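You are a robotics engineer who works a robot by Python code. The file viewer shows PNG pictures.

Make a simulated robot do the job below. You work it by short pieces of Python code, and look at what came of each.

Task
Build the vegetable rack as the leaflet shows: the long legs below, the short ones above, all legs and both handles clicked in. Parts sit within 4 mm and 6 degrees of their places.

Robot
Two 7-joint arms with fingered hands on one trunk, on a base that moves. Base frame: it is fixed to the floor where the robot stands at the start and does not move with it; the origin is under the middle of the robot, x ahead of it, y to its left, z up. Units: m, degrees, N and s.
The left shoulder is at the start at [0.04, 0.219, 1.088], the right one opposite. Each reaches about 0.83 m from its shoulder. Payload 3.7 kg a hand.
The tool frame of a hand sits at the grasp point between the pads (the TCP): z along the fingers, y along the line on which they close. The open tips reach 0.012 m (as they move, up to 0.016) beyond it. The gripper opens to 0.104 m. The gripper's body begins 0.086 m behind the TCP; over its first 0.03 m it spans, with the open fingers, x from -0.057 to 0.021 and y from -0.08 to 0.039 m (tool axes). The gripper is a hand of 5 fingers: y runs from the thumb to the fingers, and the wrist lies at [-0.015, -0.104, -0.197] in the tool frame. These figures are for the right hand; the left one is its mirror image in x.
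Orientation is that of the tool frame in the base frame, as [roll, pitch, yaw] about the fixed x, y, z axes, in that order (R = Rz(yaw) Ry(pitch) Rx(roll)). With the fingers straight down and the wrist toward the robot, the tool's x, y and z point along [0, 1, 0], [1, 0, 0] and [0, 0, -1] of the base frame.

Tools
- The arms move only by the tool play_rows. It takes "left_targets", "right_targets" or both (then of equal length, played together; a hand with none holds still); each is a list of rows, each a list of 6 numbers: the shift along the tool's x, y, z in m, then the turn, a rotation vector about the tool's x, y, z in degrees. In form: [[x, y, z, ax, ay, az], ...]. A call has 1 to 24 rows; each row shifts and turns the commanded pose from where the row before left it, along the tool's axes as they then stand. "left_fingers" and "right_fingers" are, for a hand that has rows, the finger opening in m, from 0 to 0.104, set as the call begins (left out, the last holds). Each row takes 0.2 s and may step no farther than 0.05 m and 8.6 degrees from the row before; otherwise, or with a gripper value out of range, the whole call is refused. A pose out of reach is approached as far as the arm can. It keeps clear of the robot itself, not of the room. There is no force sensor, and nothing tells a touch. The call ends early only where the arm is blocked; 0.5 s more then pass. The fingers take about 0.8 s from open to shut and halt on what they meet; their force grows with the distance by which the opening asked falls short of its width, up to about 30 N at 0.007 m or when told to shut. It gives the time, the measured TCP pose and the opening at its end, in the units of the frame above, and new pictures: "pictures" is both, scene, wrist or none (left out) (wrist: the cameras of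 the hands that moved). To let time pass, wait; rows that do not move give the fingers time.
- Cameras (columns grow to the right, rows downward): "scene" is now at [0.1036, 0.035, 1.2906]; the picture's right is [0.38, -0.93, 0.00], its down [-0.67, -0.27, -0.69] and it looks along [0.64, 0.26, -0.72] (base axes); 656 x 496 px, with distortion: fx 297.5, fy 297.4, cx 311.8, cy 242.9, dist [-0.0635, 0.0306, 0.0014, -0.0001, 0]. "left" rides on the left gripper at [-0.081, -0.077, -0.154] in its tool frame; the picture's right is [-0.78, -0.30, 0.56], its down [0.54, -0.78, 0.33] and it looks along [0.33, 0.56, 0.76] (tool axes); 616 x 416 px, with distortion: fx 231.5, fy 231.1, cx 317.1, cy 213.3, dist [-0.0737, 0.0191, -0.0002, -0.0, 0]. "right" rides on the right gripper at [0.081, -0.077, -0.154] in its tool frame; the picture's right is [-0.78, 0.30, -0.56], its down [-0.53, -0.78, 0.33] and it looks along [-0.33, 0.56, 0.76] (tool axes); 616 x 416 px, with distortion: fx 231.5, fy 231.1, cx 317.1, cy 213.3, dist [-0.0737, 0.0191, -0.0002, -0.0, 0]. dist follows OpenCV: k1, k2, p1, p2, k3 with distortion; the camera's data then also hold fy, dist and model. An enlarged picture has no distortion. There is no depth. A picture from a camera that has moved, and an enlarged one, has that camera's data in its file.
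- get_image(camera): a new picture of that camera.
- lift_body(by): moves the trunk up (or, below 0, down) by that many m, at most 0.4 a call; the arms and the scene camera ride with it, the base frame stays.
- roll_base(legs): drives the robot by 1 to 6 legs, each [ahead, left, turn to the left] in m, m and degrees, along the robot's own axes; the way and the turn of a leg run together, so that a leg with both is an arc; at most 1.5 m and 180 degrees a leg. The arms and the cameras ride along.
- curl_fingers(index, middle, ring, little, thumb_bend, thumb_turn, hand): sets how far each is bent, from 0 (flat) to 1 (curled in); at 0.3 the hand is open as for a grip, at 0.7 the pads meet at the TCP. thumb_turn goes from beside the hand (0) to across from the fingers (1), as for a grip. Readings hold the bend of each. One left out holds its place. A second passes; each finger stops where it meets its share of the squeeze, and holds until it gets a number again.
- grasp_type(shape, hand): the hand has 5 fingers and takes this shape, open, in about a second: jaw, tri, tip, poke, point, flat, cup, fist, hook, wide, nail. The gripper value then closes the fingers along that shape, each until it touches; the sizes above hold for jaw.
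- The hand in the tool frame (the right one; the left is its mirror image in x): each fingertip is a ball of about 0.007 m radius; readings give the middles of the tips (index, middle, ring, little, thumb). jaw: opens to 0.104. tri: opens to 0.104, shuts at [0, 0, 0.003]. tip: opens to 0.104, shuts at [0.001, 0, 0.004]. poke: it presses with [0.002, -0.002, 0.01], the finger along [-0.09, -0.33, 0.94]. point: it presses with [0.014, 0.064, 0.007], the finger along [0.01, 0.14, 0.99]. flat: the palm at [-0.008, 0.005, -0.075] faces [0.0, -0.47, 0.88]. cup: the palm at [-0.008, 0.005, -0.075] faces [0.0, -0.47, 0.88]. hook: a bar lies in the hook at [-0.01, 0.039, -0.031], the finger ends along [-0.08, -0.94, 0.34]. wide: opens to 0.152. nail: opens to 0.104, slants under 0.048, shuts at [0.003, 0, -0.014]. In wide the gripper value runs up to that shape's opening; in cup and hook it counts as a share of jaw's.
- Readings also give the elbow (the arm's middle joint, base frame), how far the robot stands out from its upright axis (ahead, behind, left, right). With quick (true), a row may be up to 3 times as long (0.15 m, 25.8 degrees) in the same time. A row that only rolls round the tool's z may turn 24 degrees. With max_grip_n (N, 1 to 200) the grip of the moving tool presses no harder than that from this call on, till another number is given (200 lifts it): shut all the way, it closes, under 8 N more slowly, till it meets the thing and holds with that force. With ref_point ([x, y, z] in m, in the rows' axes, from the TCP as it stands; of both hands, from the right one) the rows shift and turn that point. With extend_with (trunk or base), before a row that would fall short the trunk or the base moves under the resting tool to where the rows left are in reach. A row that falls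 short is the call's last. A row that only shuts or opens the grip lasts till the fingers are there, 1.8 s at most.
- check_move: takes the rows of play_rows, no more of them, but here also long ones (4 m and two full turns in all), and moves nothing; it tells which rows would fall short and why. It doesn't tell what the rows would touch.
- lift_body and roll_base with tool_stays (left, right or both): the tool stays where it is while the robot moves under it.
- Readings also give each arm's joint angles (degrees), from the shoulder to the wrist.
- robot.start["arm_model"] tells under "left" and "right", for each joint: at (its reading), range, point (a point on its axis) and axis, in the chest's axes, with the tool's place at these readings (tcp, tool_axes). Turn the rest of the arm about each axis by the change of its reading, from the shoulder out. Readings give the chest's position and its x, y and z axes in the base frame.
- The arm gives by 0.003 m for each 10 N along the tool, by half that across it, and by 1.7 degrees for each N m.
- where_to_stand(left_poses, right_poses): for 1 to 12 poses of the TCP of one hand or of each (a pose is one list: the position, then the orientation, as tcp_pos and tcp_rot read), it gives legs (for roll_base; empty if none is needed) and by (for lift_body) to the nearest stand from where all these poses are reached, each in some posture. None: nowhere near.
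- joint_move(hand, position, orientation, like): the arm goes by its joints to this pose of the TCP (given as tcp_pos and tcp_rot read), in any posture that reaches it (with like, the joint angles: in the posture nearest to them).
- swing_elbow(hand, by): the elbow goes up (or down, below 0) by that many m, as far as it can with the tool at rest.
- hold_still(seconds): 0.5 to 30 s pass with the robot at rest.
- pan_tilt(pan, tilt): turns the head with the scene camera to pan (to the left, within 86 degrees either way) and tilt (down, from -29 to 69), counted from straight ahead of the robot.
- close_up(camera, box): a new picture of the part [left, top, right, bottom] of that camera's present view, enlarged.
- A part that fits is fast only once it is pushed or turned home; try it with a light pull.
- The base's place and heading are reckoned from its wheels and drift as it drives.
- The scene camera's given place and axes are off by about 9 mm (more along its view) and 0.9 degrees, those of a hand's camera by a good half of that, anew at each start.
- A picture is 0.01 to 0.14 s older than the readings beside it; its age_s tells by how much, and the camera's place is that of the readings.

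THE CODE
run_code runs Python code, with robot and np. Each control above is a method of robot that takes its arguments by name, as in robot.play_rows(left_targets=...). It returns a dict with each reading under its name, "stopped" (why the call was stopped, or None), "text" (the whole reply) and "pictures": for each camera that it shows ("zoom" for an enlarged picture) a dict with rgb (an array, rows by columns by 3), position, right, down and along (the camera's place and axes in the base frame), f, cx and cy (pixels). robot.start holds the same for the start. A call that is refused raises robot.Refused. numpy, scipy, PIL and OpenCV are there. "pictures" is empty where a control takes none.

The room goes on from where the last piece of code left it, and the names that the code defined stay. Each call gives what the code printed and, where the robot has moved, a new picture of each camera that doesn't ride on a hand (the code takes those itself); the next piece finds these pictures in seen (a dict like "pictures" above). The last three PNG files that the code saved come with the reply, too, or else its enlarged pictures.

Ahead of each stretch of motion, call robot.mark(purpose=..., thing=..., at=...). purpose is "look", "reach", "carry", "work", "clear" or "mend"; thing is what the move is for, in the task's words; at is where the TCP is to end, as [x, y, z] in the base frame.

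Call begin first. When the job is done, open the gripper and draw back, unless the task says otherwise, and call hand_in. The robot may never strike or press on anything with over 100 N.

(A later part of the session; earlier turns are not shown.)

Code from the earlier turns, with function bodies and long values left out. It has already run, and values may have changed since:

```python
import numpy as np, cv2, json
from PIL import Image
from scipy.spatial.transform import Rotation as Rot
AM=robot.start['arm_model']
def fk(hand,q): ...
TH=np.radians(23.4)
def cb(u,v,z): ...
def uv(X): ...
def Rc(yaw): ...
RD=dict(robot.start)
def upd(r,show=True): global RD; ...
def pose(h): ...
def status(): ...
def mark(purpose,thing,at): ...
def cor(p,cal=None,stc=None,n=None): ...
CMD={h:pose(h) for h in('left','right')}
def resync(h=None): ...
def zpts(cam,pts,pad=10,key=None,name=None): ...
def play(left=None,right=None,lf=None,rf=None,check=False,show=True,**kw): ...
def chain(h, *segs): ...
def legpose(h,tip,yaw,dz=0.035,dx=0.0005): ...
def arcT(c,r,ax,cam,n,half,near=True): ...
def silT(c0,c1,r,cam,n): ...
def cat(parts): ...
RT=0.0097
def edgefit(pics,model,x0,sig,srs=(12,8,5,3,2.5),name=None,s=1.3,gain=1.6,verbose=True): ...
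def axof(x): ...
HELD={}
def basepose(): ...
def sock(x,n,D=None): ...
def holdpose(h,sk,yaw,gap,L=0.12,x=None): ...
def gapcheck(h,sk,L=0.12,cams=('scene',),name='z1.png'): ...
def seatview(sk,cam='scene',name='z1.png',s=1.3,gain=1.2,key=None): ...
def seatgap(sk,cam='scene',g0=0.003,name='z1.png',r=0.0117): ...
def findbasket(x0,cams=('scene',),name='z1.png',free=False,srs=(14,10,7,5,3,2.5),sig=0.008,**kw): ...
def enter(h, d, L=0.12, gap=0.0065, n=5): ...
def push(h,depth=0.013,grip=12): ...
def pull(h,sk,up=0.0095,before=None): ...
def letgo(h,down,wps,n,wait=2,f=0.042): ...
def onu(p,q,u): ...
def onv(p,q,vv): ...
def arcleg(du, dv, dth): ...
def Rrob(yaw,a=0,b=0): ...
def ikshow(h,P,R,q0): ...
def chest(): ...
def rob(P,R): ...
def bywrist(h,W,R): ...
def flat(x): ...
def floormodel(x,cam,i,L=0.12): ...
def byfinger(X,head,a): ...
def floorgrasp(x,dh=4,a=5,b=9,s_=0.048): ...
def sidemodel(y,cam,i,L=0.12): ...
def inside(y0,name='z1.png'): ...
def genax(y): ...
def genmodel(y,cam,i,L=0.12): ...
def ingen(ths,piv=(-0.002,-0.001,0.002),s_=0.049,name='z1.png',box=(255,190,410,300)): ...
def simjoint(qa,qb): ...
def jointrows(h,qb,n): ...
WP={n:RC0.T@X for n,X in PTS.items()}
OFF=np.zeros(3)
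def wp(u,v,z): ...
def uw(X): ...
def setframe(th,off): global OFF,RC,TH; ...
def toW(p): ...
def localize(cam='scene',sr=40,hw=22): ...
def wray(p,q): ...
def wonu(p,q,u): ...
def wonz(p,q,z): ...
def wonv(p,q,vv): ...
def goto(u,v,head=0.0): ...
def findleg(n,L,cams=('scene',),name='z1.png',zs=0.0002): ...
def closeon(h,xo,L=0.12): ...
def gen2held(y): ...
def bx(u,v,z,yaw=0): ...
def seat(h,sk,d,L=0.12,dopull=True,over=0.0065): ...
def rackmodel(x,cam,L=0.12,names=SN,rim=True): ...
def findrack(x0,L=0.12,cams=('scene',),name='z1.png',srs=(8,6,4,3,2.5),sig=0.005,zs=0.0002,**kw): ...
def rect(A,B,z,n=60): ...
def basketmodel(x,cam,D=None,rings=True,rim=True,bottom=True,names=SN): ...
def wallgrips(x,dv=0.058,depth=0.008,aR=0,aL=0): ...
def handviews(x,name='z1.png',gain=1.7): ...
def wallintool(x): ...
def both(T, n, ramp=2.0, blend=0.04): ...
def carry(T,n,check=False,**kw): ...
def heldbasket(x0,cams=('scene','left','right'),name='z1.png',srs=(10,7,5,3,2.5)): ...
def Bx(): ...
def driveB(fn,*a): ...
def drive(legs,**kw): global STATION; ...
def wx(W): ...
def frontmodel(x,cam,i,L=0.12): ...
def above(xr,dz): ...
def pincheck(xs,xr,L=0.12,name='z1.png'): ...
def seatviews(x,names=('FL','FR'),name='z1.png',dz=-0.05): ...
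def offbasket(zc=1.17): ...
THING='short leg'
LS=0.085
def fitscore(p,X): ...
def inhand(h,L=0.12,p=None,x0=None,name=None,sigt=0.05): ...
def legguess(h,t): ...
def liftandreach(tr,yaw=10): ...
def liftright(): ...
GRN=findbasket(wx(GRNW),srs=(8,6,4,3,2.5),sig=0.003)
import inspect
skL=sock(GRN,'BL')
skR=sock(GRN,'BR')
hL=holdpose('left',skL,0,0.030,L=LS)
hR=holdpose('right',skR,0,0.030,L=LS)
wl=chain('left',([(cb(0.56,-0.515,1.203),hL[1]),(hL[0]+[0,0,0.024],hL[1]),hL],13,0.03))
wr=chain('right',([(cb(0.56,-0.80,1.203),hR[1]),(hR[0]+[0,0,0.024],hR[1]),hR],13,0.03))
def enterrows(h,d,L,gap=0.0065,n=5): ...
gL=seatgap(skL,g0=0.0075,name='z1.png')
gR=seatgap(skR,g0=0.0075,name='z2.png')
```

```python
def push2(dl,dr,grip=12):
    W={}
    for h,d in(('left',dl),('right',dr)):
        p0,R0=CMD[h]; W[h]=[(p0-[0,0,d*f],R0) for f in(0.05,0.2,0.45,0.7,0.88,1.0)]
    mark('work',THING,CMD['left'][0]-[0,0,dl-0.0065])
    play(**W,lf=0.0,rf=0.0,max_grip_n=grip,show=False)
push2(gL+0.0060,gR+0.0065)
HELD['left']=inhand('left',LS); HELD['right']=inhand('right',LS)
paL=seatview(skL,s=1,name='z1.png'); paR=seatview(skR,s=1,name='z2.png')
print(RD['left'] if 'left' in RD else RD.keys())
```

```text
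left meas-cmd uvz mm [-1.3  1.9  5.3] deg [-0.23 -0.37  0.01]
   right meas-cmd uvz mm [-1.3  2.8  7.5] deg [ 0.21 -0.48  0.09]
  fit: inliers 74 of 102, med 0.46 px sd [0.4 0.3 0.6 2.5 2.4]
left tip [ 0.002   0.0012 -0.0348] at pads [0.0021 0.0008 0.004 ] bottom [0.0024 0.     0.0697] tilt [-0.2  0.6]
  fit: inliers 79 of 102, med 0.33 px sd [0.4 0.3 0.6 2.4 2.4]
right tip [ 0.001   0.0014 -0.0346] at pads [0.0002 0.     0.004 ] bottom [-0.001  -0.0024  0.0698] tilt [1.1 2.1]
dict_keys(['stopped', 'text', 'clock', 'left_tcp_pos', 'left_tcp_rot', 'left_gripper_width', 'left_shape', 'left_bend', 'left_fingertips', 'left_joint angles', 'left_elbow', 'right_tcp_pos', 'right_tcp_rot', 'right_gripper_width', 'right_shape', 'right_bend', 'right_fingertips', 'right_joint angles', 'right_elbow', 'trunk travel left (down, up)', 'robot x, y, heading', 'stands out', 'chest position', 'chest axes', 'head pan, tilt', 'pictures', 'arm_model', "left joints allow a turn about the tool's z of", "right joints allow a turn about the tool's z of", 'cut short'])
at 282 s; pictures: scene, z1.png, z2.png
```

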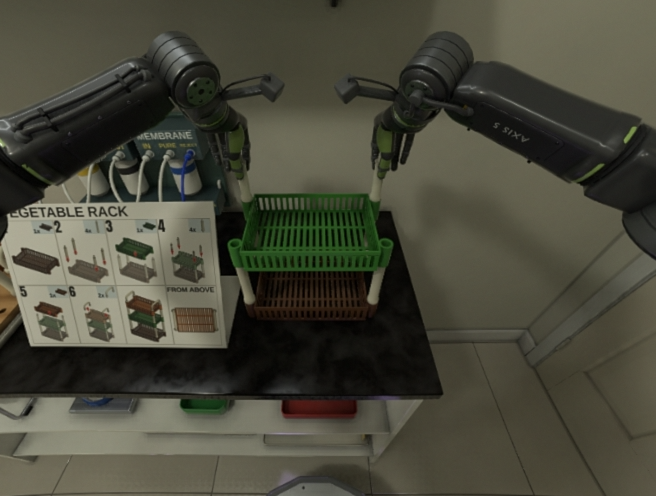

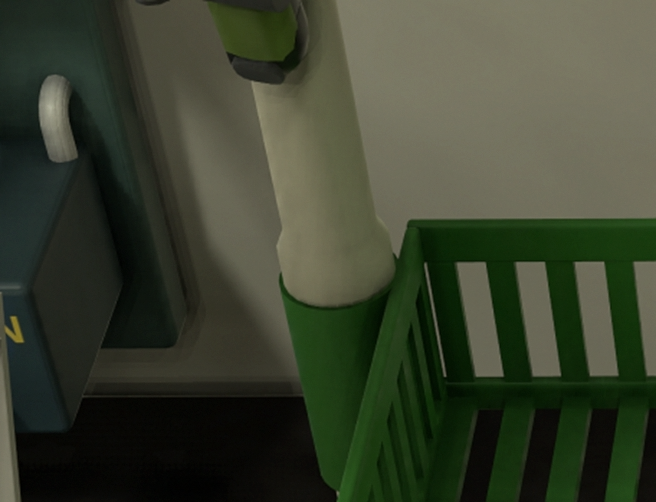

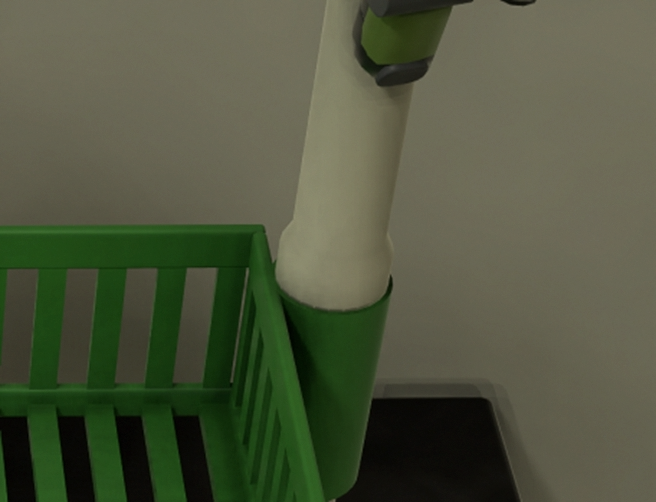

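```python
def pull2(ul,ur):
    W={}
    for h,d in(('left',ul),('right',ur)):
        p0,R0=CMD[h]; W[h]=[(p0+[0,0,d*f],R0) for f in(0.3,0.7,1.0)]
    play(**W,show=False)
pull2(0.0112,0.0117)
pbL=seatview(skL,s=1,name=None); pbR=seatview(skR,s=1,name=None)
Image.fromarray(np.hstack([p['rgb'][120:,180:480] for p in(paL,pbL,paR,pbR)])).save('z1.png')
```

```text
left meas-cmd uvz mm [-0.9  0.4 -1.1] deg [-0.13  0.03  0.01]
   right meas-cmd uvz mm [0.  1.6 0.5] deg [-0.09  0.02  0.2 ]
at 283 s; pictures: scene, z1.png
```

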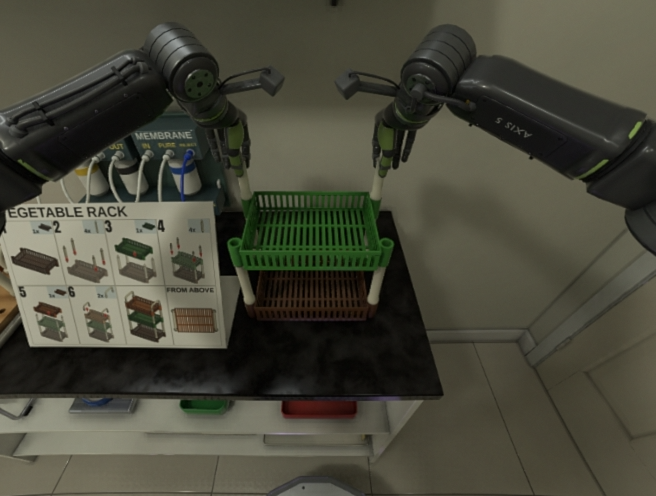

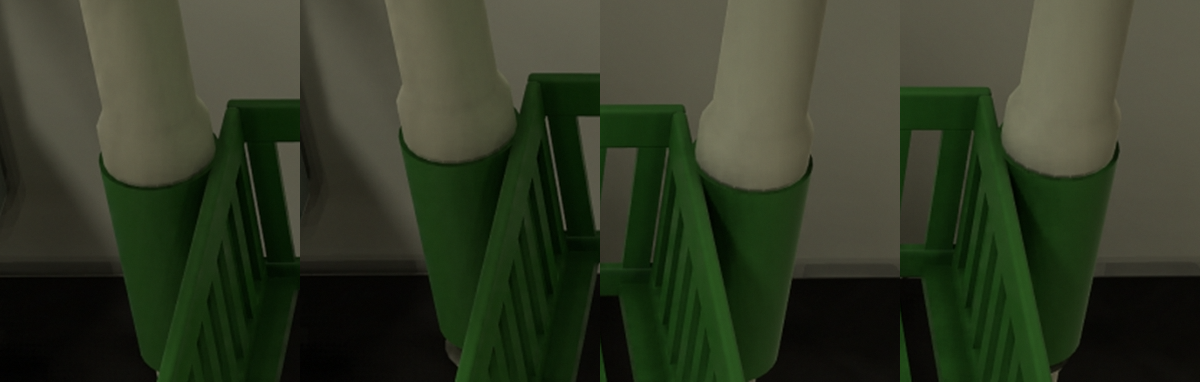

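```python
def letgo2(dl,dr,up,endL,endR,n=9,f=0.042):
    W={}
    for h,d in(('left',dl),('right',dr)):
        p1,R0=CMD[h]; W[h]=[(p1-[0,0,d*0.6],R0),(p1-[0,0,d],R0)]
    if dl or dr: play(**W,show=False)
    mark('clear',THING,endL[0])
    wl=chain('left',2,([(CMD['left'][0]+[0,0,up],),endL],n,0.018)); wr=chain('right',2,([(CMD['right'][0]+[0,0,up],),endR],n,0.018))
    return play(left=wl,right=wr,lf=f,rf=f)
letgo2(0.0062,0.0042,0.078,(cb(0.47,-0.47,1.215),Rc(0)),(cb(0.47,-0.83,1.215),Rc(0)),n=11)
```

```text
   left meas-cmd uvz mm [-0.5  1.4 -0.2] deg [-0.13  0.03  0.11]
   right meas-cmd uvz mm [-0.9  1.   1. ] deg [-0.09  0.02  0.2 ]
t 288.0 base [0.2499, -0.6103, 16.3] chest z 1.2262
  left uvz [ 0.469  -0.4675  1.2141] rot [-0.4  0.   0. ] w 0.042 q [ 108   53  -68  126   84 -101   70] elb [ 0.3  -0.19  1.29]
  right uvz [ 0.4693 -0.8292  1.2167] rot [ 0.2 -0.2  0. ] w 0.0414 q [ 108   52  -68  126  -96  102 -109] elb [ 0.31 -1.11  1.3 ]
   left meas-cmd uvz mm [-1.   2.5 -0.9] deg [-0.4  -0.    0.01]
   right meas-cmd uvz mm [-0.7  0.8  1.7] deg [ 0.2  -0.2   0.01]
at 288 s; pictures: scene
```

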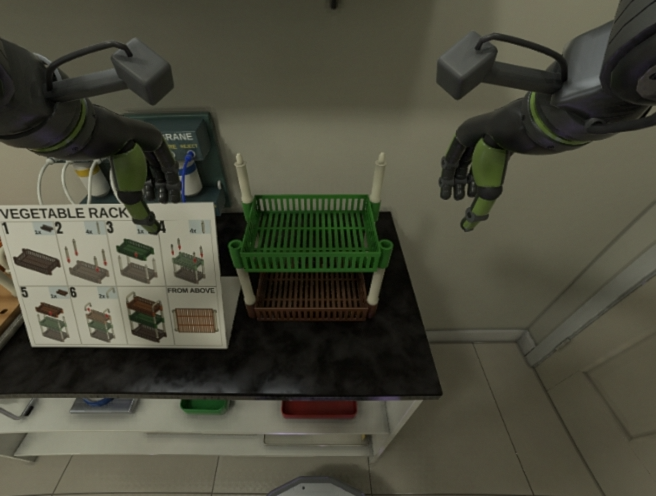

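```python
g2=findbasket(GRN)
print(np.round(g2-GRN,4))
```

```text
  fit: inliers 202 of 282, med 0.28 px sd [0.1 0.1 0.1 0.1 0.1 0.9]
  basket [ 0.6147 -0.6457  1.0716] [ 0.07  0.05 -0.22]
[-0.0003 -0.0004 -0.     -0.     -0.     -0.0026]
at 288 s; pictures: z1.png
```

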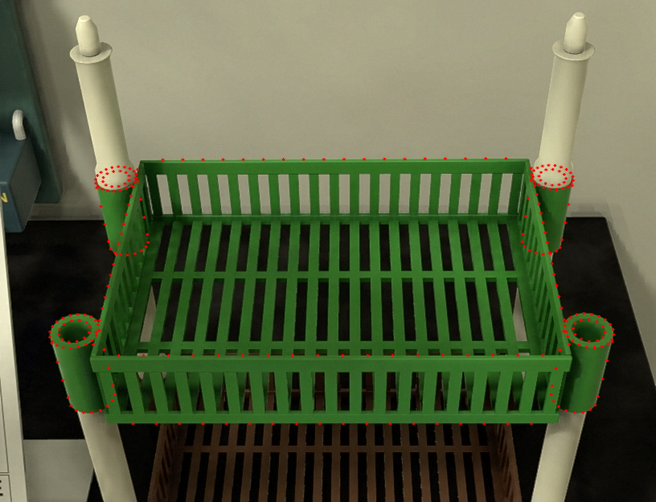

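```python
GRNW=uw(cb(*g2[:3])); print(GRNW)
mark('reach','short leg',wp(*WP['L3'])-[0,0,0.035])
goto(0.035,-0.04); upd(robot.pan_tilt(pan=4,tilt=51)); resync(); localize(sr=55)
tL=findleg('L3',LS,name='z1.png'); tRr=findleg('R4',LS,name='z2.png')
```

```text
[ 0.5903 -0.6077  1.0716]
t 291.7 base [0.0695, -0.0514, 16.7] chest z 1.2261
  left uvz [0.4508 0.1156 1.2159] rot [0.  0.1 0.1] w 0.042 q [ 108   53  -68  126   84 -101   69] elb [0.28 0.4  1.3 ]
  right uvz [ 0.4535 -0.244   1.2161] rot [ 0.2 -0.1 -0.1] w 0.0414 q [ 108   52  -68  126  -96  102 -109] elb [ 0.29 -0.52  1.3 ]
  base world [ 0.028  -0.0308] station 15
t 292.7 base [0.0695, -0.0513, 16.7] chest z 1.226
  left uvz [0.4507 0.1193 1.2156] rot [-0.1  0.1  0.1] w 0.042 q [ 108   53  -68  126   84 -101   69] elb [0.28 0.4  1.3 ]
  right uvz [ 0.4544 -0.2424  1.2166] rot [ 0.2 -0.1 -0.1] w 0.0414 q [ 108   52  -68  126  -96  102 -109] elb [ 0.29 -0.52  1.3 ]
localize: 66 features, med 0.07 px; TH 15.62 OFF [ 0.0323 -0.0196] base in world [ 0.0273 -0.0405] heading 1.1
  fit: inliers 76 of 102, med 0.72 px sd [0.2 0.1 0.2]
  leg L3 shift [ 0.5  0.1 -0.1]
  fit: inliers 86 of 102, med 0.74 px sd [0.2 0.1 0.2]
  leg R4 shift [ 0.2  0.2 -0.1]
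at 293 s; pictures: scene, z1.png, z2.png
```

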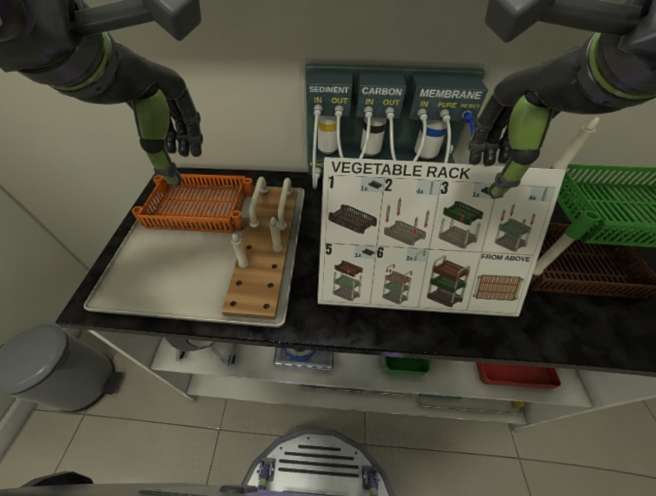

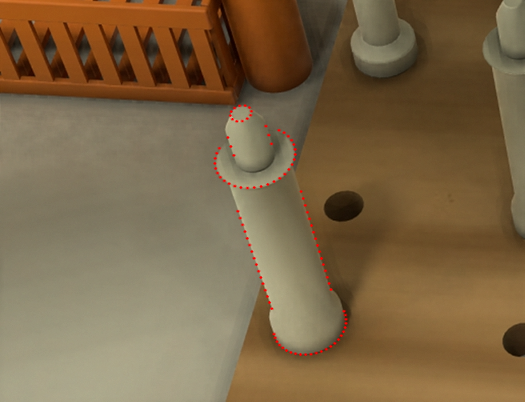

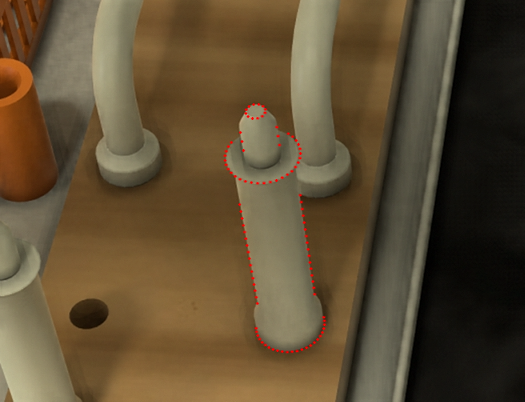

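```python
gL=legpose('left',tL,0,dx=0.001); mark('reach','short leg',gL[0])
play(left=chain('left',([(gL[0]+[0,0,0.09],gL[1]),gL],10,0.06)),lf=0.042)
xo=inhand('left',LS,x0=legguess('left',tL),sigt=0.01,name='z1.png')
HPTS=[wp(u,v,z) for u in(0.61,0.78) for v in(0.075,0.18) for z in(0.87,0.95)]
HV=[zpts('left',HPTS,10),zpts('scene',HPTS,10)]
Image.fromarray(HV[0]['rgb']).save('z2.png'); Image.fromarray(HV[1]['rgb']).save('z3.png')
```

```text
t 295.8 base [0.0695, -0.0513, 16.7] chest z 1.2284
  left uvz [0.5433 0.1342 0.9454] rot [-0.1 -0.1  0.1] w 0.042 q [ 74  53 -87 116  42 -70  70] elb [0.28 0.4  1.17]
  right uvz [ 0.4569 -0.238   1.2166] rot [ 0.2 -0.1  0.5] w 0.0414 q [ 108   52  -68  126  -96  102 -109] elb [ 0.3  -0.52  1.3 ]
   left meas-cmd uvz mm [3.4 0.6 0.9] deg [-0.1  -0.1   0.08]
  fit: inliers 86 of 102, med 0.27 px sd [0.3 0.3 0.6 2.3 2. ]
left tip [ 0.0016 -0.0024 -0.0327] at pads [ 0.0016 -0.0025  0.004 ] bottom [ 0.0016 -0.0028  0.0718] tilt [0.  0.2]
at 296 s; pictures: scene, z1.png, z2.png, z3.png
```

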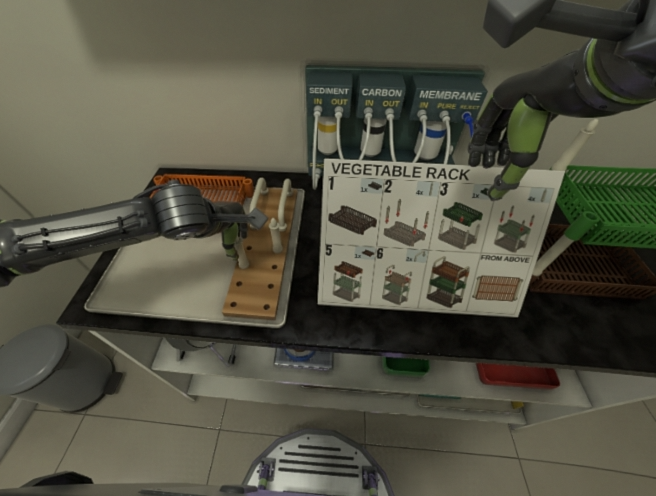

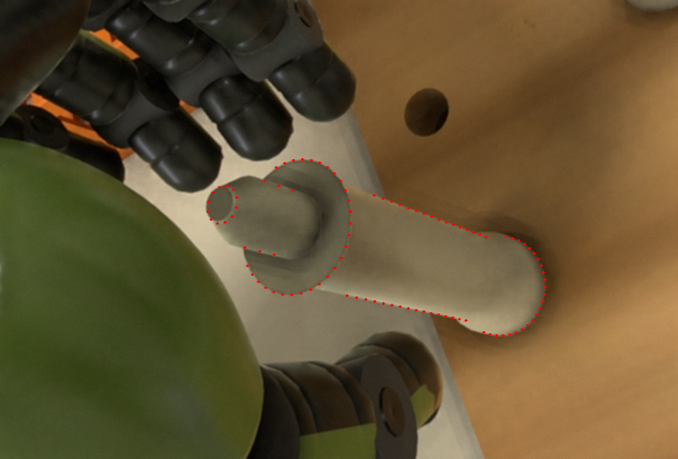

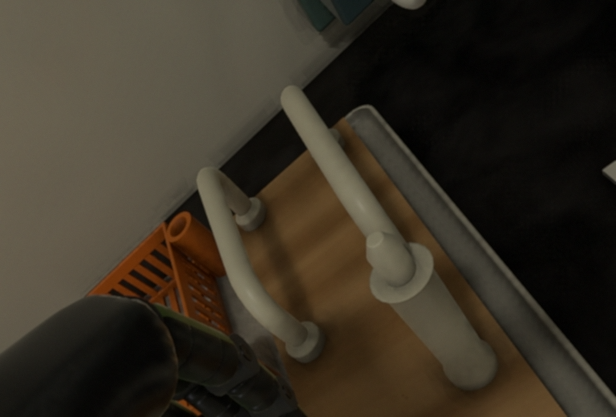

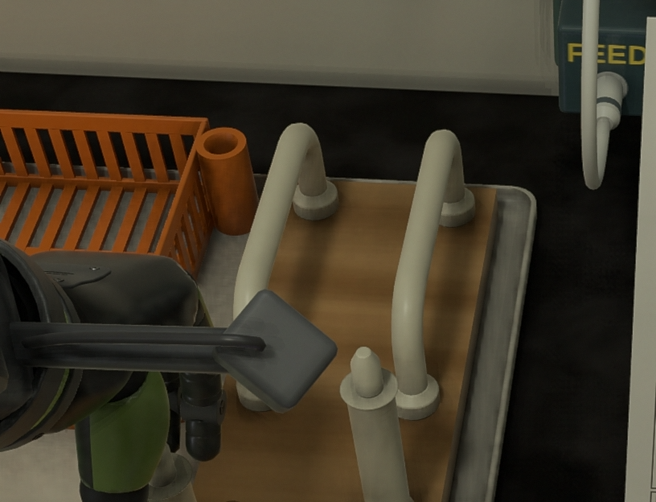

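```python
HVF=(TH,np.array(OFF).copy())
ok=closeon('left',xo,LS); print(ok)
if ok: xo=liftandreach(tRr)
```

```text
left meas-cmd uvz mm [ 3.  -0.2  1.4] deg [-0.1  -0.1   0.08]
  fit: inliers 76 of 102, med 0.25 px sd [0.4 0.3 0.6 2.4 1.9]
left tip [ 0.0019 -0.0046 -0.0337] at pads [ 0.0013 -0.003   0.004 ] bottom [ 0.0003 -0.0003  0.0707] tilt [ 0.8 -2.4]
  w 0.0121 [[-0.0056, 0.0109, 0.004], [0.011, 0.0076, 0.0041], [0.027, 0.0042, 0.0007], [0.0428, 0.0053, -0.0123], [-0.0001, -0.0209, 0.0033]]
True
   left meas-cmd uvz mm [ 2.6  1.7 -1.8] deg [ 0.08 -0.11 -0.22]
   right meas-cmd uvz mm [-3.6  1.9  0.3] deg [-0.1  -0.02  0.38]
  fit: inliers 71 of 102, med 0.62 px sd [0.4 0.3 0.6 2.7 2.4]
left tip [ 0.0016 -0.0015 -0.0331] at pads [ 0.0015 -0.0012  0.004 ] bottom [ 0.0012 -0.0007  0.0714] tilt [ 0.2 -0.4]
  fit: inliers 81 of 102, med 0.25 px sd [0.4 0.3 0.6 2.4 2.2]
right tip [-0.005   0.0038 -0.0326] at pads [-0.0049  0.0037  0.004 ] bottom [-0.0045  0.0035  0.0719] tilt [-0.3  0.2]
at 303 s; pictures: scene, z2.png
```

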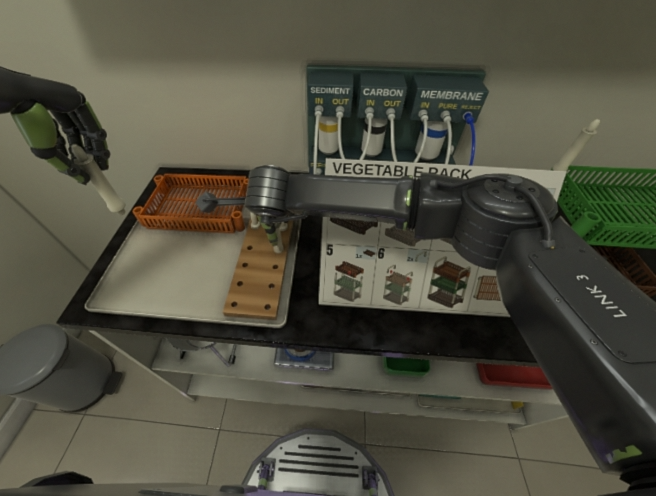

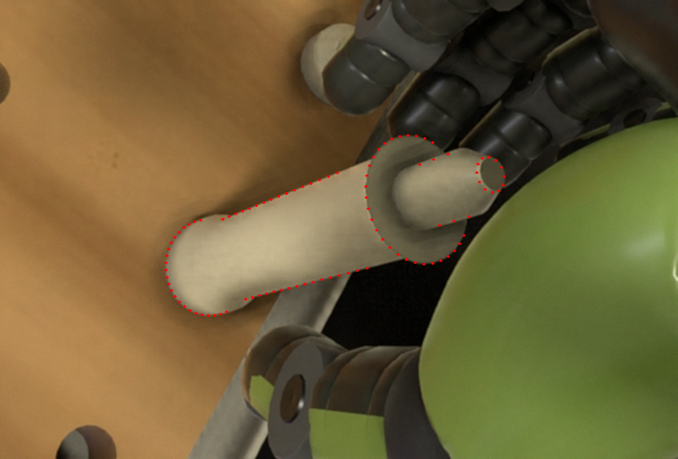

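```python
HV.append(zpts('right',HPTS,10)); Image.fromarray(HV[-1]['rgb']).save('z3.png')
ok=closeon('right',xo,LS); print(ok)
if ok: liftright(); status()
```

```text
right meas-cmd uvz mm [-1.7  1.8 -1.1] deg [-0.1  -0.02  0.38]
  fit: inliers 74 of 102, med 0.28 px sd [0.4 0.3 0.6 2.5 2.4]
right tip [-0.0008  0.0037 -0.0335] at pads [-0.0006  0.0018  0.0039] bottom [-0.0002 -0.0017  0.0709] tilt [-0.3  3. ]
  w 0.0113 [[0.0066, 0.0138, 0.0037], [-0.0108, 0.0112, 0.0042], [-0.0272, 0.0054, 0.0001], [-0.0422, 0.009, -0.0112], [0.0001, -0.0137, 0.0034]]
True
   left meas-cmd uvz mm [ 2.6  0.  -0.2] deg [-0.01 -0.1  -0.02]
   right meas-cmd uvz mm [ 0.5  0.  -1.7] deg [-0.19 -0.12  0.48]
  fit: inliers 79 of 102, med 0.37 px sd [0.4 0.4 0.6 2.4 2.4]
right tip [-0.0001  0.0034 -0.0336] at pads [-0.0008  0.0014  0.0039] bottom [-0.0021 -0.002   0.0708] tilt [1.1 2.9]
  fit: inliers 69 of 102, med 0.49 px sd [0.4 0.3 0.6 2.6 2.4]
left tip [ 0.002  -0.0016 -0.0324] at pads [ 0.0018 -0.001   0.004 ] bottom [0.0012 0.0003 0.0721] tilt [ 0.4 -1. ]
t 309.9 base [0.0695, -0.0513, 16.7] chest z 1.2286
  left uvz [0.4584 0.1424 1.1998] rot [-0.  -0.1 -5. ] w 0.0084 q [104  59 -69 126  83 -95  60] elb [0.26 0.42 1.28]
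  right uvz [ 0.4563 -0.2676  1.1983] rot [-0.2 -0.1  5.5] w 0.0108 q [ 104   60  -68  128  -97   96 -118] elb [ 0.27 -0.55  1.28]
at 310 s; pictures: scene, z3.png
```

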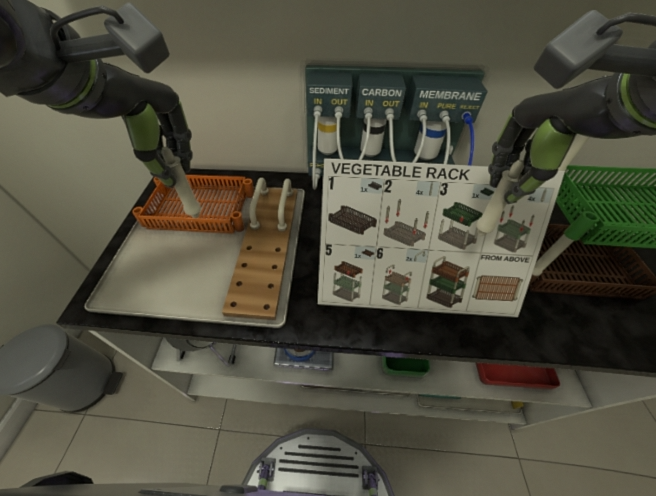

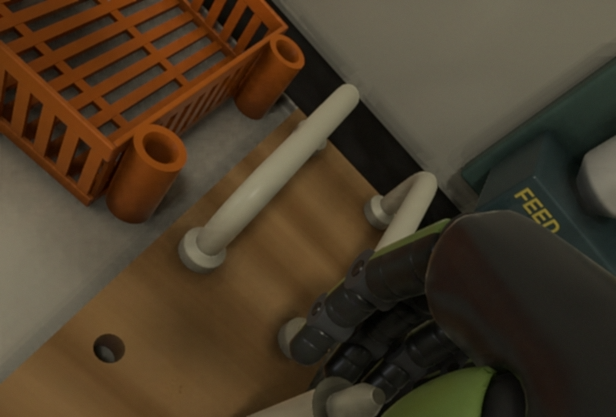

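```python
HV.append(zpts('scene',HPTS,10))
mark('carry','short leg',wp(0.525,-0.476,1.14))
goto(0.04,-0.606); upd(robot.pan_tilt(pan=0,tilt=48),False); resync(); localize(sr=55)
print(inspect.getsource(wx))
GRN=findbasket(wx(GRNW)); print(uw(cb(*GRN[:3])))
HELD['right']=inhand('right',LS); HELD['left']=inhand('left',LS)
```

```text
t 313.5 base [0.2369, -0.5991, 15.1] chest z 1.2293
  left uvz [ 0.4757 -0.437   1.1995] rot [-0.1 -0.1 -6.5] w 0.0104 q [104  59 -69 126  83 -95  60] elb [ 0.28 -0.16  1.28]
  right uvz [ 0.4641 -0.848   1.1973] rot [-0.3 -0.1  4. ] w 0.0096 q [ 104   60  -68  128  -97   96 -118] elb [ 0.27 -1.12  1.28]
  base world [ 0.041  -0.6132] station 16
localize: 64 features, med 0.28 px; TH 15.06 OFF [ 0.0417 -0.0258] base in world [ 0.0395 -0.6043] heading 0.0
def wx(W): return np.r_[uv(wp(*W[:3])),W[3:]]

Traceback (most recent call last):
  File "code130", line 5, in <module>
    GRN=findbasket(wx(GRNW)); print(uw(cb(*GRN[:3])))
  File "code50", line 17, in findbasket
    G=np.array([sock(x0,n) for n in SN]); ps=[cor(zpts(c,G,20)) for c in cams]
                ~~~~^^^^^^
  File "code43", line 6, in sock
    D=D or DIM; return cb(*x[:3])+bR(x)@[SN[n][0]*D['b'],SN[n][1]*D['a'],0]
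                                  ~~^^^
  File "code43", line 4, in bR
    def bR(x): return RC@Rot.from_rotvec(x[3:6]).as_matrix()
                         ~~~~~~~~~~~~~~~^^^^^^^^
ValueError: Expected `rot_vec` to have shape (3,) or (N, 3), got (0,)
at 315 s; pictures: scene, 655_zoom.png, 659_zoom.png
```

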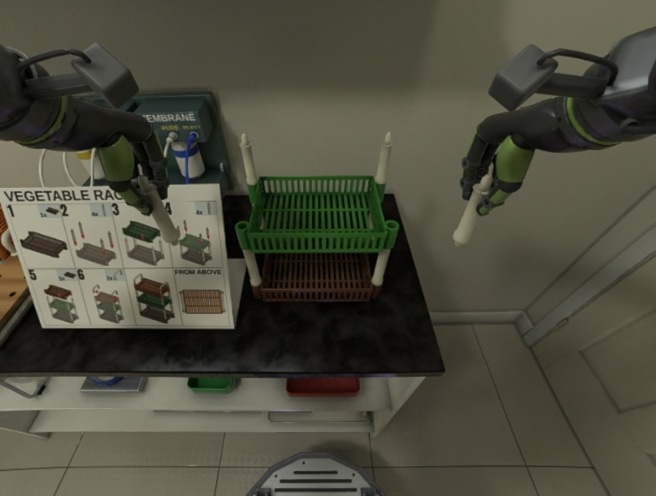

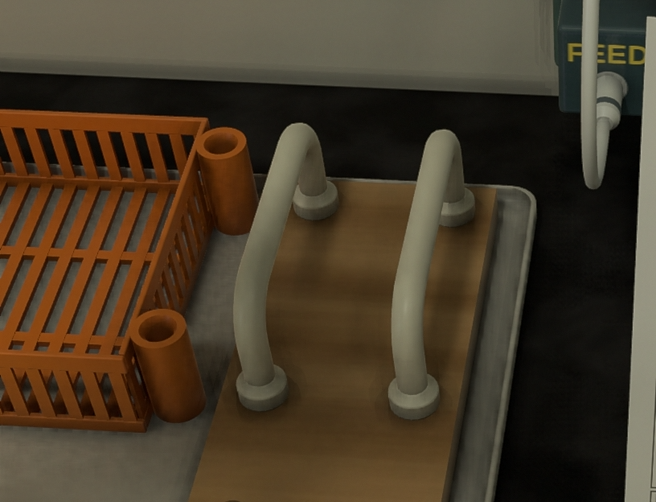

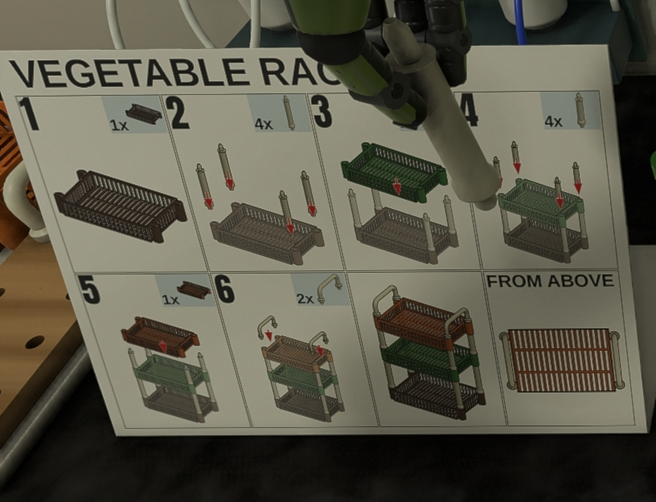

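```python
GRNW=np.r_[GRNW[:3],0.0013,0.0008,-0.003]
GRN=findbasket(wx(GRNW)); print(uw(cb(*GRN[:3])))
HELD['right']=inhand('right',LS); HELD['left']=inhand('left',LS)
skL=sock(GRN,'FL'); skR=sock(GRN,'FR')
hL=holdpose('left',skL,0,0.030,L=LS); hR=holdpose('right',skR,0,0.030,L=LS)
print(np.round(uv(hL[0]),4),np.round(uv(hR[0]),4))
wl=chain('left',([(hL[0]+[0,0,0.022],hL[1]),hL],8,0.02)); wr=chain('right',([(hR[0]+[0,0,0.022],hR[1]),hR],8,0.02))
r=play(left=wl,right=wr,check=True)
```

```text
fit: inliers 188 of 282, med 0.48 px sd [0.2 0.1 0.1 0.1 0.1 1. ]
  basket [ 0.6237 -0.6434  1.0716] [ 0.07  0.05 -0.23]
[ 0.5901 -0.6076  1.0716]
  fit: inliers 83 of 102, med 0.25 px sd [0.4 0.3 0.6 2.3 2.3]
right tip [-0.      0.0029 -0.0335] at pads [-0.0007  0.0015  0.004 ] bottom [-0.0018 -0.0011  0.0709] tilt [1.  2.2]
  fit: inliers 77 of 102, med 0.52 px sd [0.4 0.3 0.6 2.5 2.3]
left tip [ 0.0021 -0.0008 -0.033 ] at pads [ 0.0017 -0.0011  0.004 ] bottom [ 0.0009 -0.0016  0.0715] tilt [0.6 0.5]
[ 0.5602 -0.5135  1.1733] [ 0.5564 -0.7738  1.1724]
every row is in reach
left fingertips at the last pose, as now bent (base frame): [[0.688, -0.353, 1.169], [0.68, -0.338, 1.169], [0.672, -0.323, 1.172], [0.67, -0.307, 1.185], [0.658, -0.355, 1.17]]
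right fingertips at the last pose, as now bent (base frame): [[0.751, -0.593, 1.169], [0.752, -0.61, 1.169], [0.752, -0.628, 1.172], [0.758, -0.641, 1.184], [0.725, -0.606, 1.169]]
at 315 s; pictures: scene, z1.png
```

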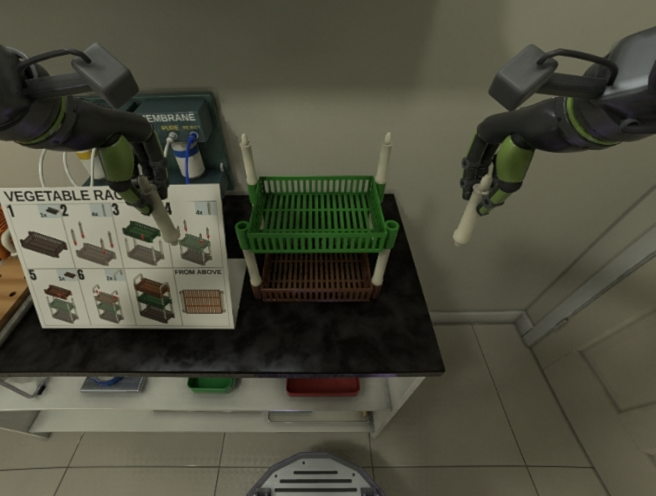

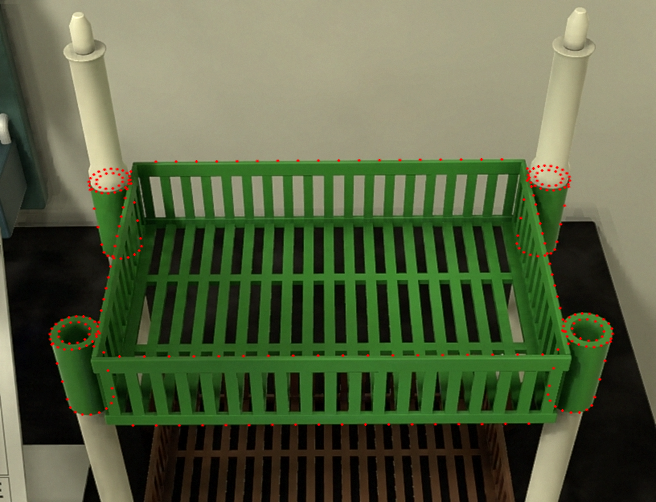

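```python
mark('carry','short leg',hL[0])
play(left=wl,right=wr,show=False)
dL=gapcheck('left',skL,L=LS,name='z1.png'); dR=gapcheck('right',skR,L=LS,name='z2.png')
```

```text
left meas-cmd uvz mm [ 0.9 -0.5  1.3] deg [-0.02 -0.14 -0.27]
   right meas-cmd uvz mm [-0.2  0.5 -1.3] deg [-0.08 -0.3   0.22]
  fit: inliers 73 of 102, med 0.28 px sd [0.4 0.3 0.6 2.4 2.2]
left tip [ 0.0017 -0.001  -0.0338] at pads [ 0.0013 -0.0014  0.004 ] bottom [ 0.0006 -0.002   0.0707] tilt [0.6 0.6]
   left socket-plug uvz mm [ -0.3   1.  -15. ] | leg vs FK [0.1 0.5] socket vs model [0.5 0.6]
   scene socket-plug uvz mm [ -0.1   0.2 -15. ] | leg vs FK [-0.5  0.7] socket vs model [ 0.1 -0. ]
   leg axis uv deg [-0.  0.] shoulder gap mm 32.0
  fit: inliers 81 of 102, med 0.32 px sd [0.4 0.4 0.6 2.3 2.4]
right tip [ 0.0001  0.0027 -0.0339] at pads [-0.0005  0.0013  0.004 ] bottom [-0.0017 -0.0011  0.0706] tilt [1.  2.1]
   right socket-plug uvz mm [ -0.3  -0.5 -12.1] | leg vs FK [-0.   0.4] socket vs model [-0.1  0.4]
   scene socket-plug uvz mm [ -1.6   0.4 -12.1] | leg vs FK [ 1.5 -1. ] socket vs model [ 0.2 -0.1]
   leg axis uv deg [-0.4  0.1] shoulder gap mm 29.1
at 317 s; pictures: scene, z1.png, z2.png
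```

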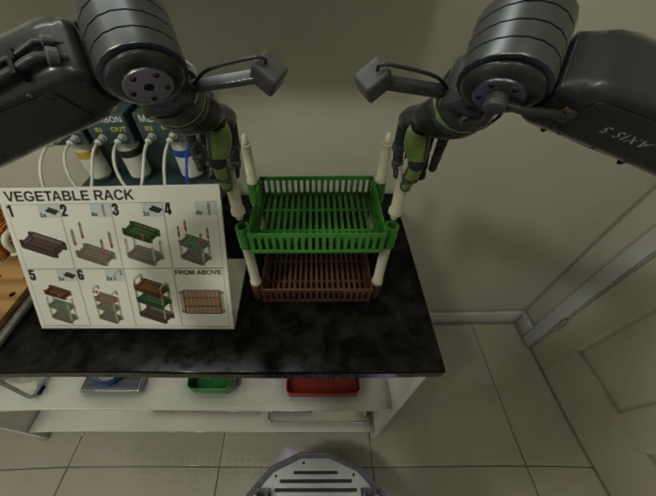

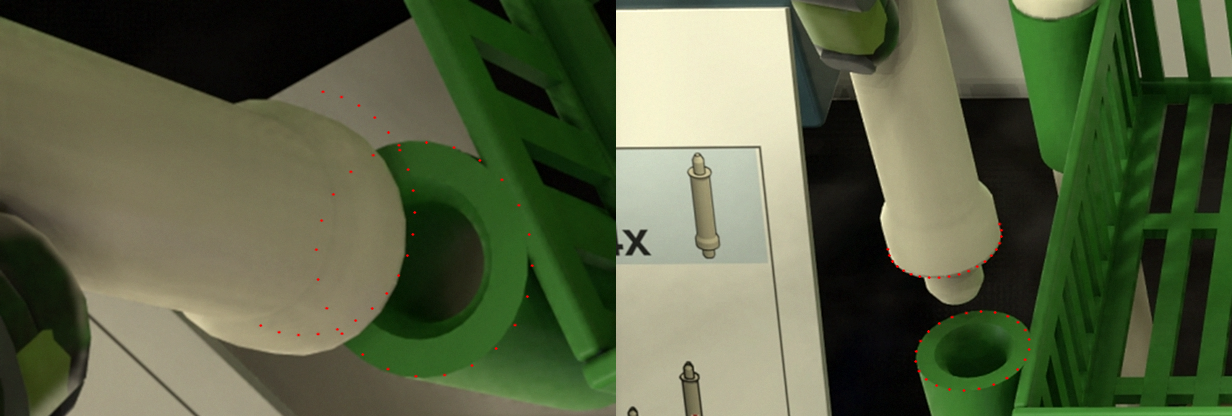

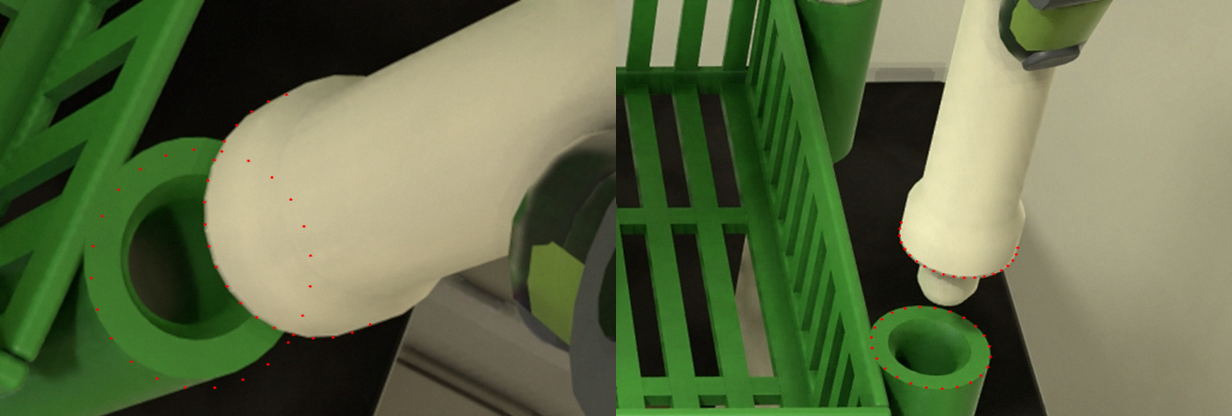

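```python
def jointgap(h,sk,L,name='z1.png',d0=(0,0,0)):
    x=HELD[h]; ax=axof(x); P,R=pose(h); aw=R@ax; bot=P+R@x[:3]-aw*(L+0.0195)
    ps=[cor(zpts(c,[bot+[0,0,0.035],sk-[0,0,0.02]],12)) for c in (h,'scene')]
    b=edgefit(ps,lambda y,cam,i:cat([silT(y+aw*0.015,y+aw*0.045,RT,cam,8),arcT(y,0.0117,aw,cam,40,95)]),bot+cb(*d0),[.004,.004,.002],srs=(24,16,10,6,4,3),name=name,s=1,gain=1.3)
    print('leg vs FK',np.round(uv(b-bot)*1e3,1),'socket-plug',np.round(uv(sk-(b-aw*0.017))*1e3,1)); return sk-(b-aw*0.017)
dL=jointgap('left',skL,LS,d0=(-0.0018,0.001,0)); dR=jointgap('right',skR,LS,name='z2.png')
```

```text
fit: inliers 47 of 112, med 0.89 px sd [0.1 0.1 0.2]
leg vs FK [-1.4  2.   0.7] socket-plug [  0.8  -1.1 -15.8]
  fit: inliers 53 of 112, med 0.79 px sd [0.1 0.1 0.2]
leg vs FK [-0.1  0.5  0.3] socket-plug [ -0.1  -1.  -12.4]
at 317 s; pictures: z1.png, z2.png
```

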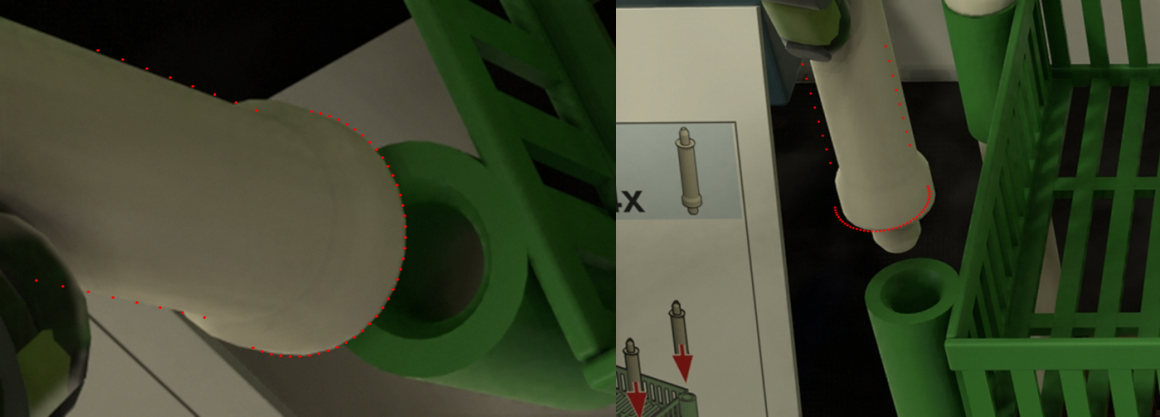

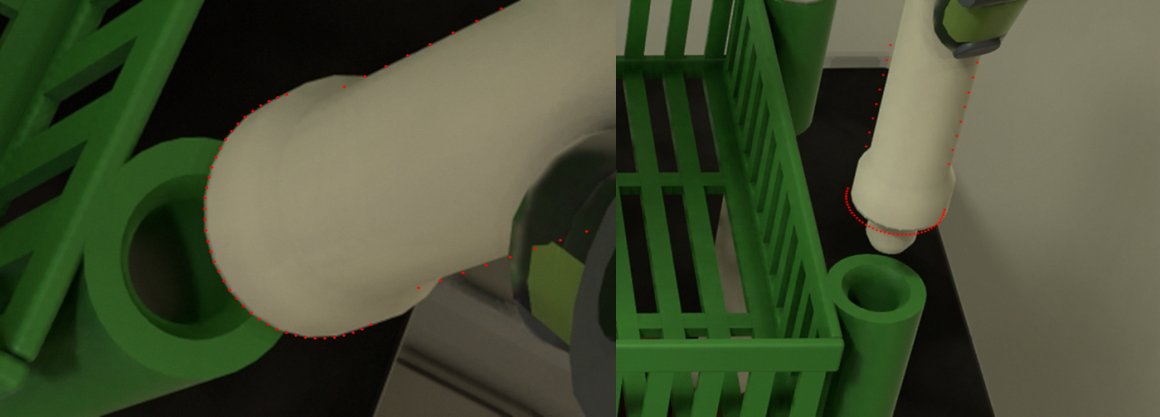

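```python
play(left=enterrows('left',cb(0.0009,-0.0001,-0.0152),LS),right=enterrows('right',cb(-0.0006,0.0,-0.0123),LS),show=False)
HELD['left']=inhand('left',LS); HELD['right']=inhand('right',LS)
gL=seatgap(skL,g0=0.0075,name='z1.png'); gR=seatgap(skR,g0=0.0075,name='z2.png')
```

```text
left meas-cmd uvz mm [ 2.4 -1.3  0.1] deg [-0.03 -0.15 -0.27]
   right meas-cmd uvz mm [ 0.3 -0.   1. ] deg [-0.07  0.02  0.13]
  fit: inliers 77 of 102, med 0.29 px sd [0.4 0.3 0.6 2.4 2.2]
left tip [ 0.0015 -0.001  -0.0339] at pads [ 0.0013 -0.0014  0.004 ] bottom [ 0.0008 -0.0021  0.0706] tilt [0.4 0.6]
  fit: inliers 80 of 102, med 0.25 px sd [0.4 0.4 0.6 2.4 2.4]
right tip [ 0.0003  0.0024 -0.034 ] at pads [-0.0005  0.0013  0.004 ] bottom [-0.0018 -0.0008  0.0704] tilt [1.2 1.8]
   gap mm 7.2 socket shift [-0.1 -0.1  0. ]
   gap mm 8.6 socket shift [-0.   0.1  0. ]
at 318 s; pictures: scene, z1.png, z2.png
```

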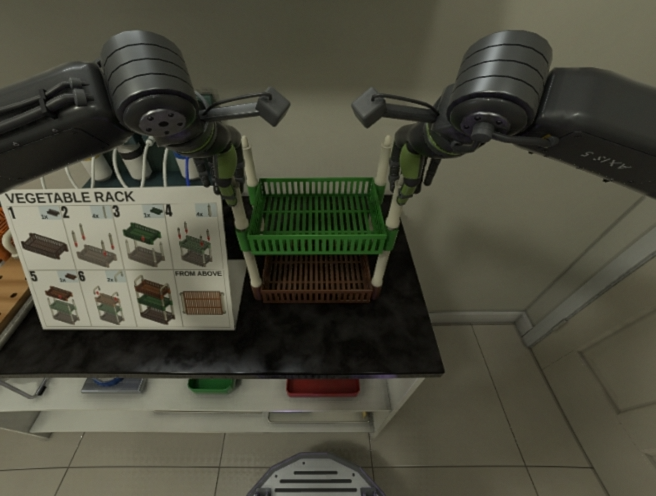

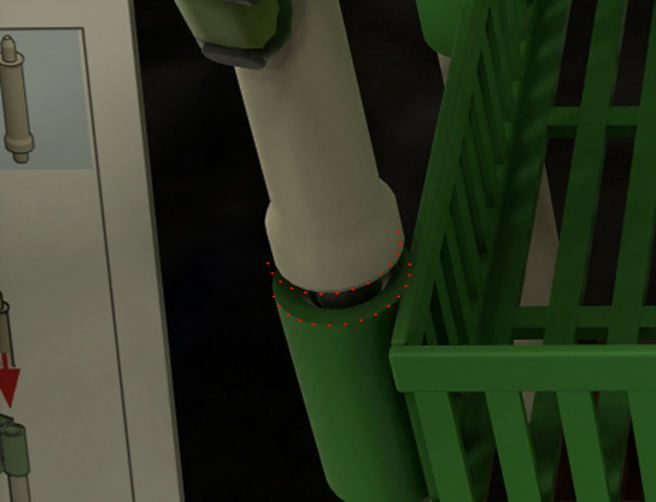

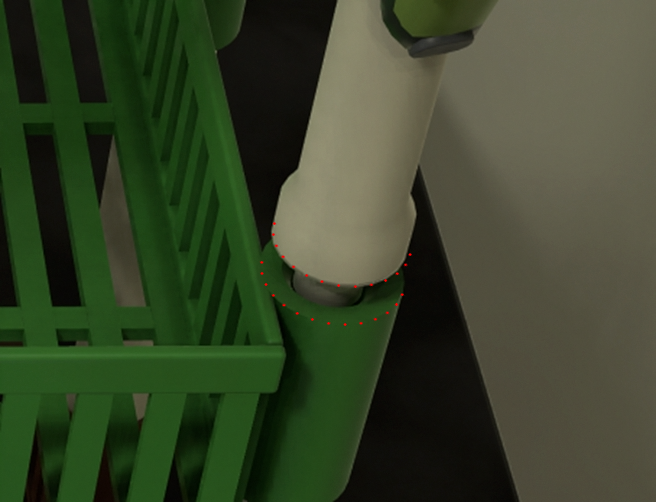

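```python
push2(gL+0.0063,gR+0.0062)
paL=seatview(skL,s=1,name=None); paR=seatview(skR,s=1,name=None)
pull2(0.0105,0.0112)
pbL=seatview(skL,s=1,name=None); pbR=seatview(skR,s=1,name=None)
Image.fromarray(np.hstack([p['rgb'][120:,180:480] for p in(paL,pbL,paR,pbR)])).save('z1.png')
```

```text
left meas-cmd uvz mm [1.3 0.4 4.7] deg [-0.13 -0.55 -0.07]
   right meas-cmd uvz mm [ 0.8 -0.9  4. ] deg [-0.07 -0.38  0.22]
   left meas-cmd uvz mm [ 0.4  1.1 -1. ] deg [ 0.07 -0.05 -0.06]
   right meas-cmd uvz mm [-0.4  1.   0.6] deg [-0.17  0.02  0.13]
at 321 s; pictures: scene, z1.png
```

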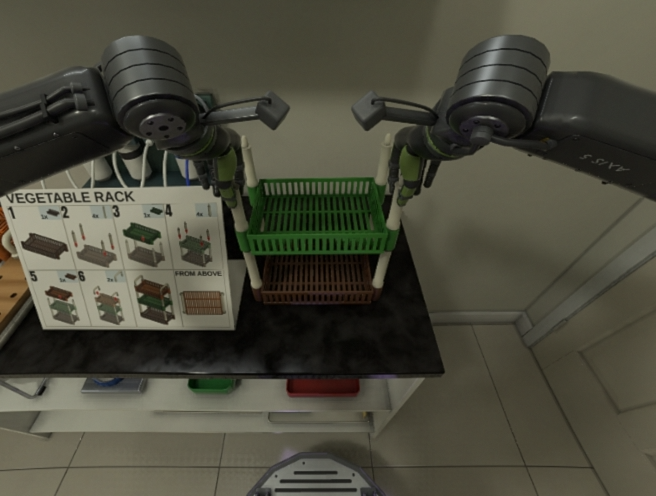

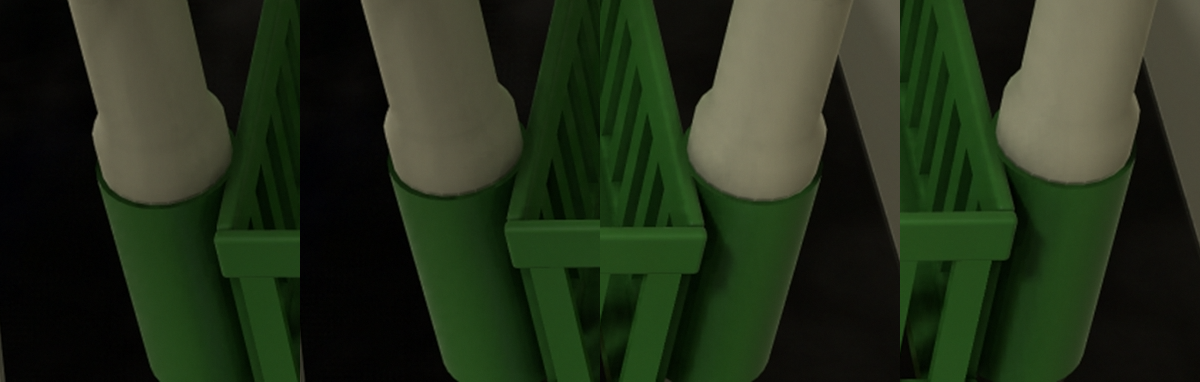

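```python
b=uw(basepose()[0])
letgo2(0.0045,0.006,0.075,(wp(b[0]+0.41,b[1]+0.20,1.205),Rc(-3)),(wp(b[0]+0.41,b[1]-0.20,1.205),Rc(3)),n=9)
g2=findbasket(GRN,free=True); print(np.round(g2-GRN,4))
xr=findrack(g2,L=LS,name='z2.png')
m=AM['right']; pts=fk('right',[0,0,0,2,0,0,0])[2]; print(np.round(pts,3), np.linalg.norm(pts[5]-pts[1]))
for e in(2,20,30,40,50): 
    pts=fk('right',[0,0,0,e,0,0,0])[2]; print(e,np.linalg.norm(pts[5]-pts[1]))
print(uw(chest()[0]),uw(basepose()[0]))
```

```text
left meas-cmd uvz mm [ 0.9 -0.7  0.5] deg [ 0.07 -0.15 -0.17]
   right meas-cmd uvz mm [-0.2 -0.7  0.7] deg [-0.17 -0.08  0.13]
t 325.4 base [0.2369, -0.5991, 15.1] chest z 1.2292
  left uvz [ 0.486  -0.4404  1.2035] rot [-0.1 -0.2 -3. ] w 0.0414 q [104  57 -68 126  82 -98  64] elb [ 0.3  -0.16  1.28]
  right uvz [ 0.4834 -0.8405  1.2061] rot [-0.1  0.   2.9] w 0.042 q [ 103   58  -66  126  -98   98 -118] elb [ 0.29 -1.11  1.28]
   left meas-cmd uvz mm [ 2.9 -0.3 -1.5] deg [-0.11 -0.19  0.04]
   right meas-cmd uvz mm [ 0.3 -0.4  1.1] deg [-0.1  -0.01 -0.06]
  fit: inliers 166 of 282, med 0.51 px sd [0.3 0.1 0.3 2.1 2.  1.7]
  basket [ 0.6218 -0.6439  1.0721] [ 0.14  0.2  -0.33]
[-0.0019 -0.0005  0.0005  0.0011  0.0027 -0.0018]
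  fit: inliers 451 of 530, med 0.44 px sd [0.1 0.1 0.1 0.2 0.2 0.6]
  rack [ 0.6224 -0.6439  1.0716] [ 0.14  0.2  -0.29] world [ 0.5888 -0.6081  1.0716]
[[ 0.039 -0.152  0.   ]
 [ 0.039 -0.22   0.   ]
 [ 0.039 -0.22  -0.095]
 [ 0.06  -0.22  -0.317]
 [ 0.043 -0.22  -0.411]
 [ 0.05  -0.22  -0.61 ]
 [ 0.052 -0.22  -0.665]] 0.6105091652426897
2 0.6105091652426897
20 0.6075946501944378
30 0.599501575425638
40 0.5868537525936196
50 0.5697479587949696
[ 0.0423 -0.6015  1.2292] [ 0.0395 -0.6043  0.    ]
at 325 s; pictures: scene, z1.png, z2.png
```

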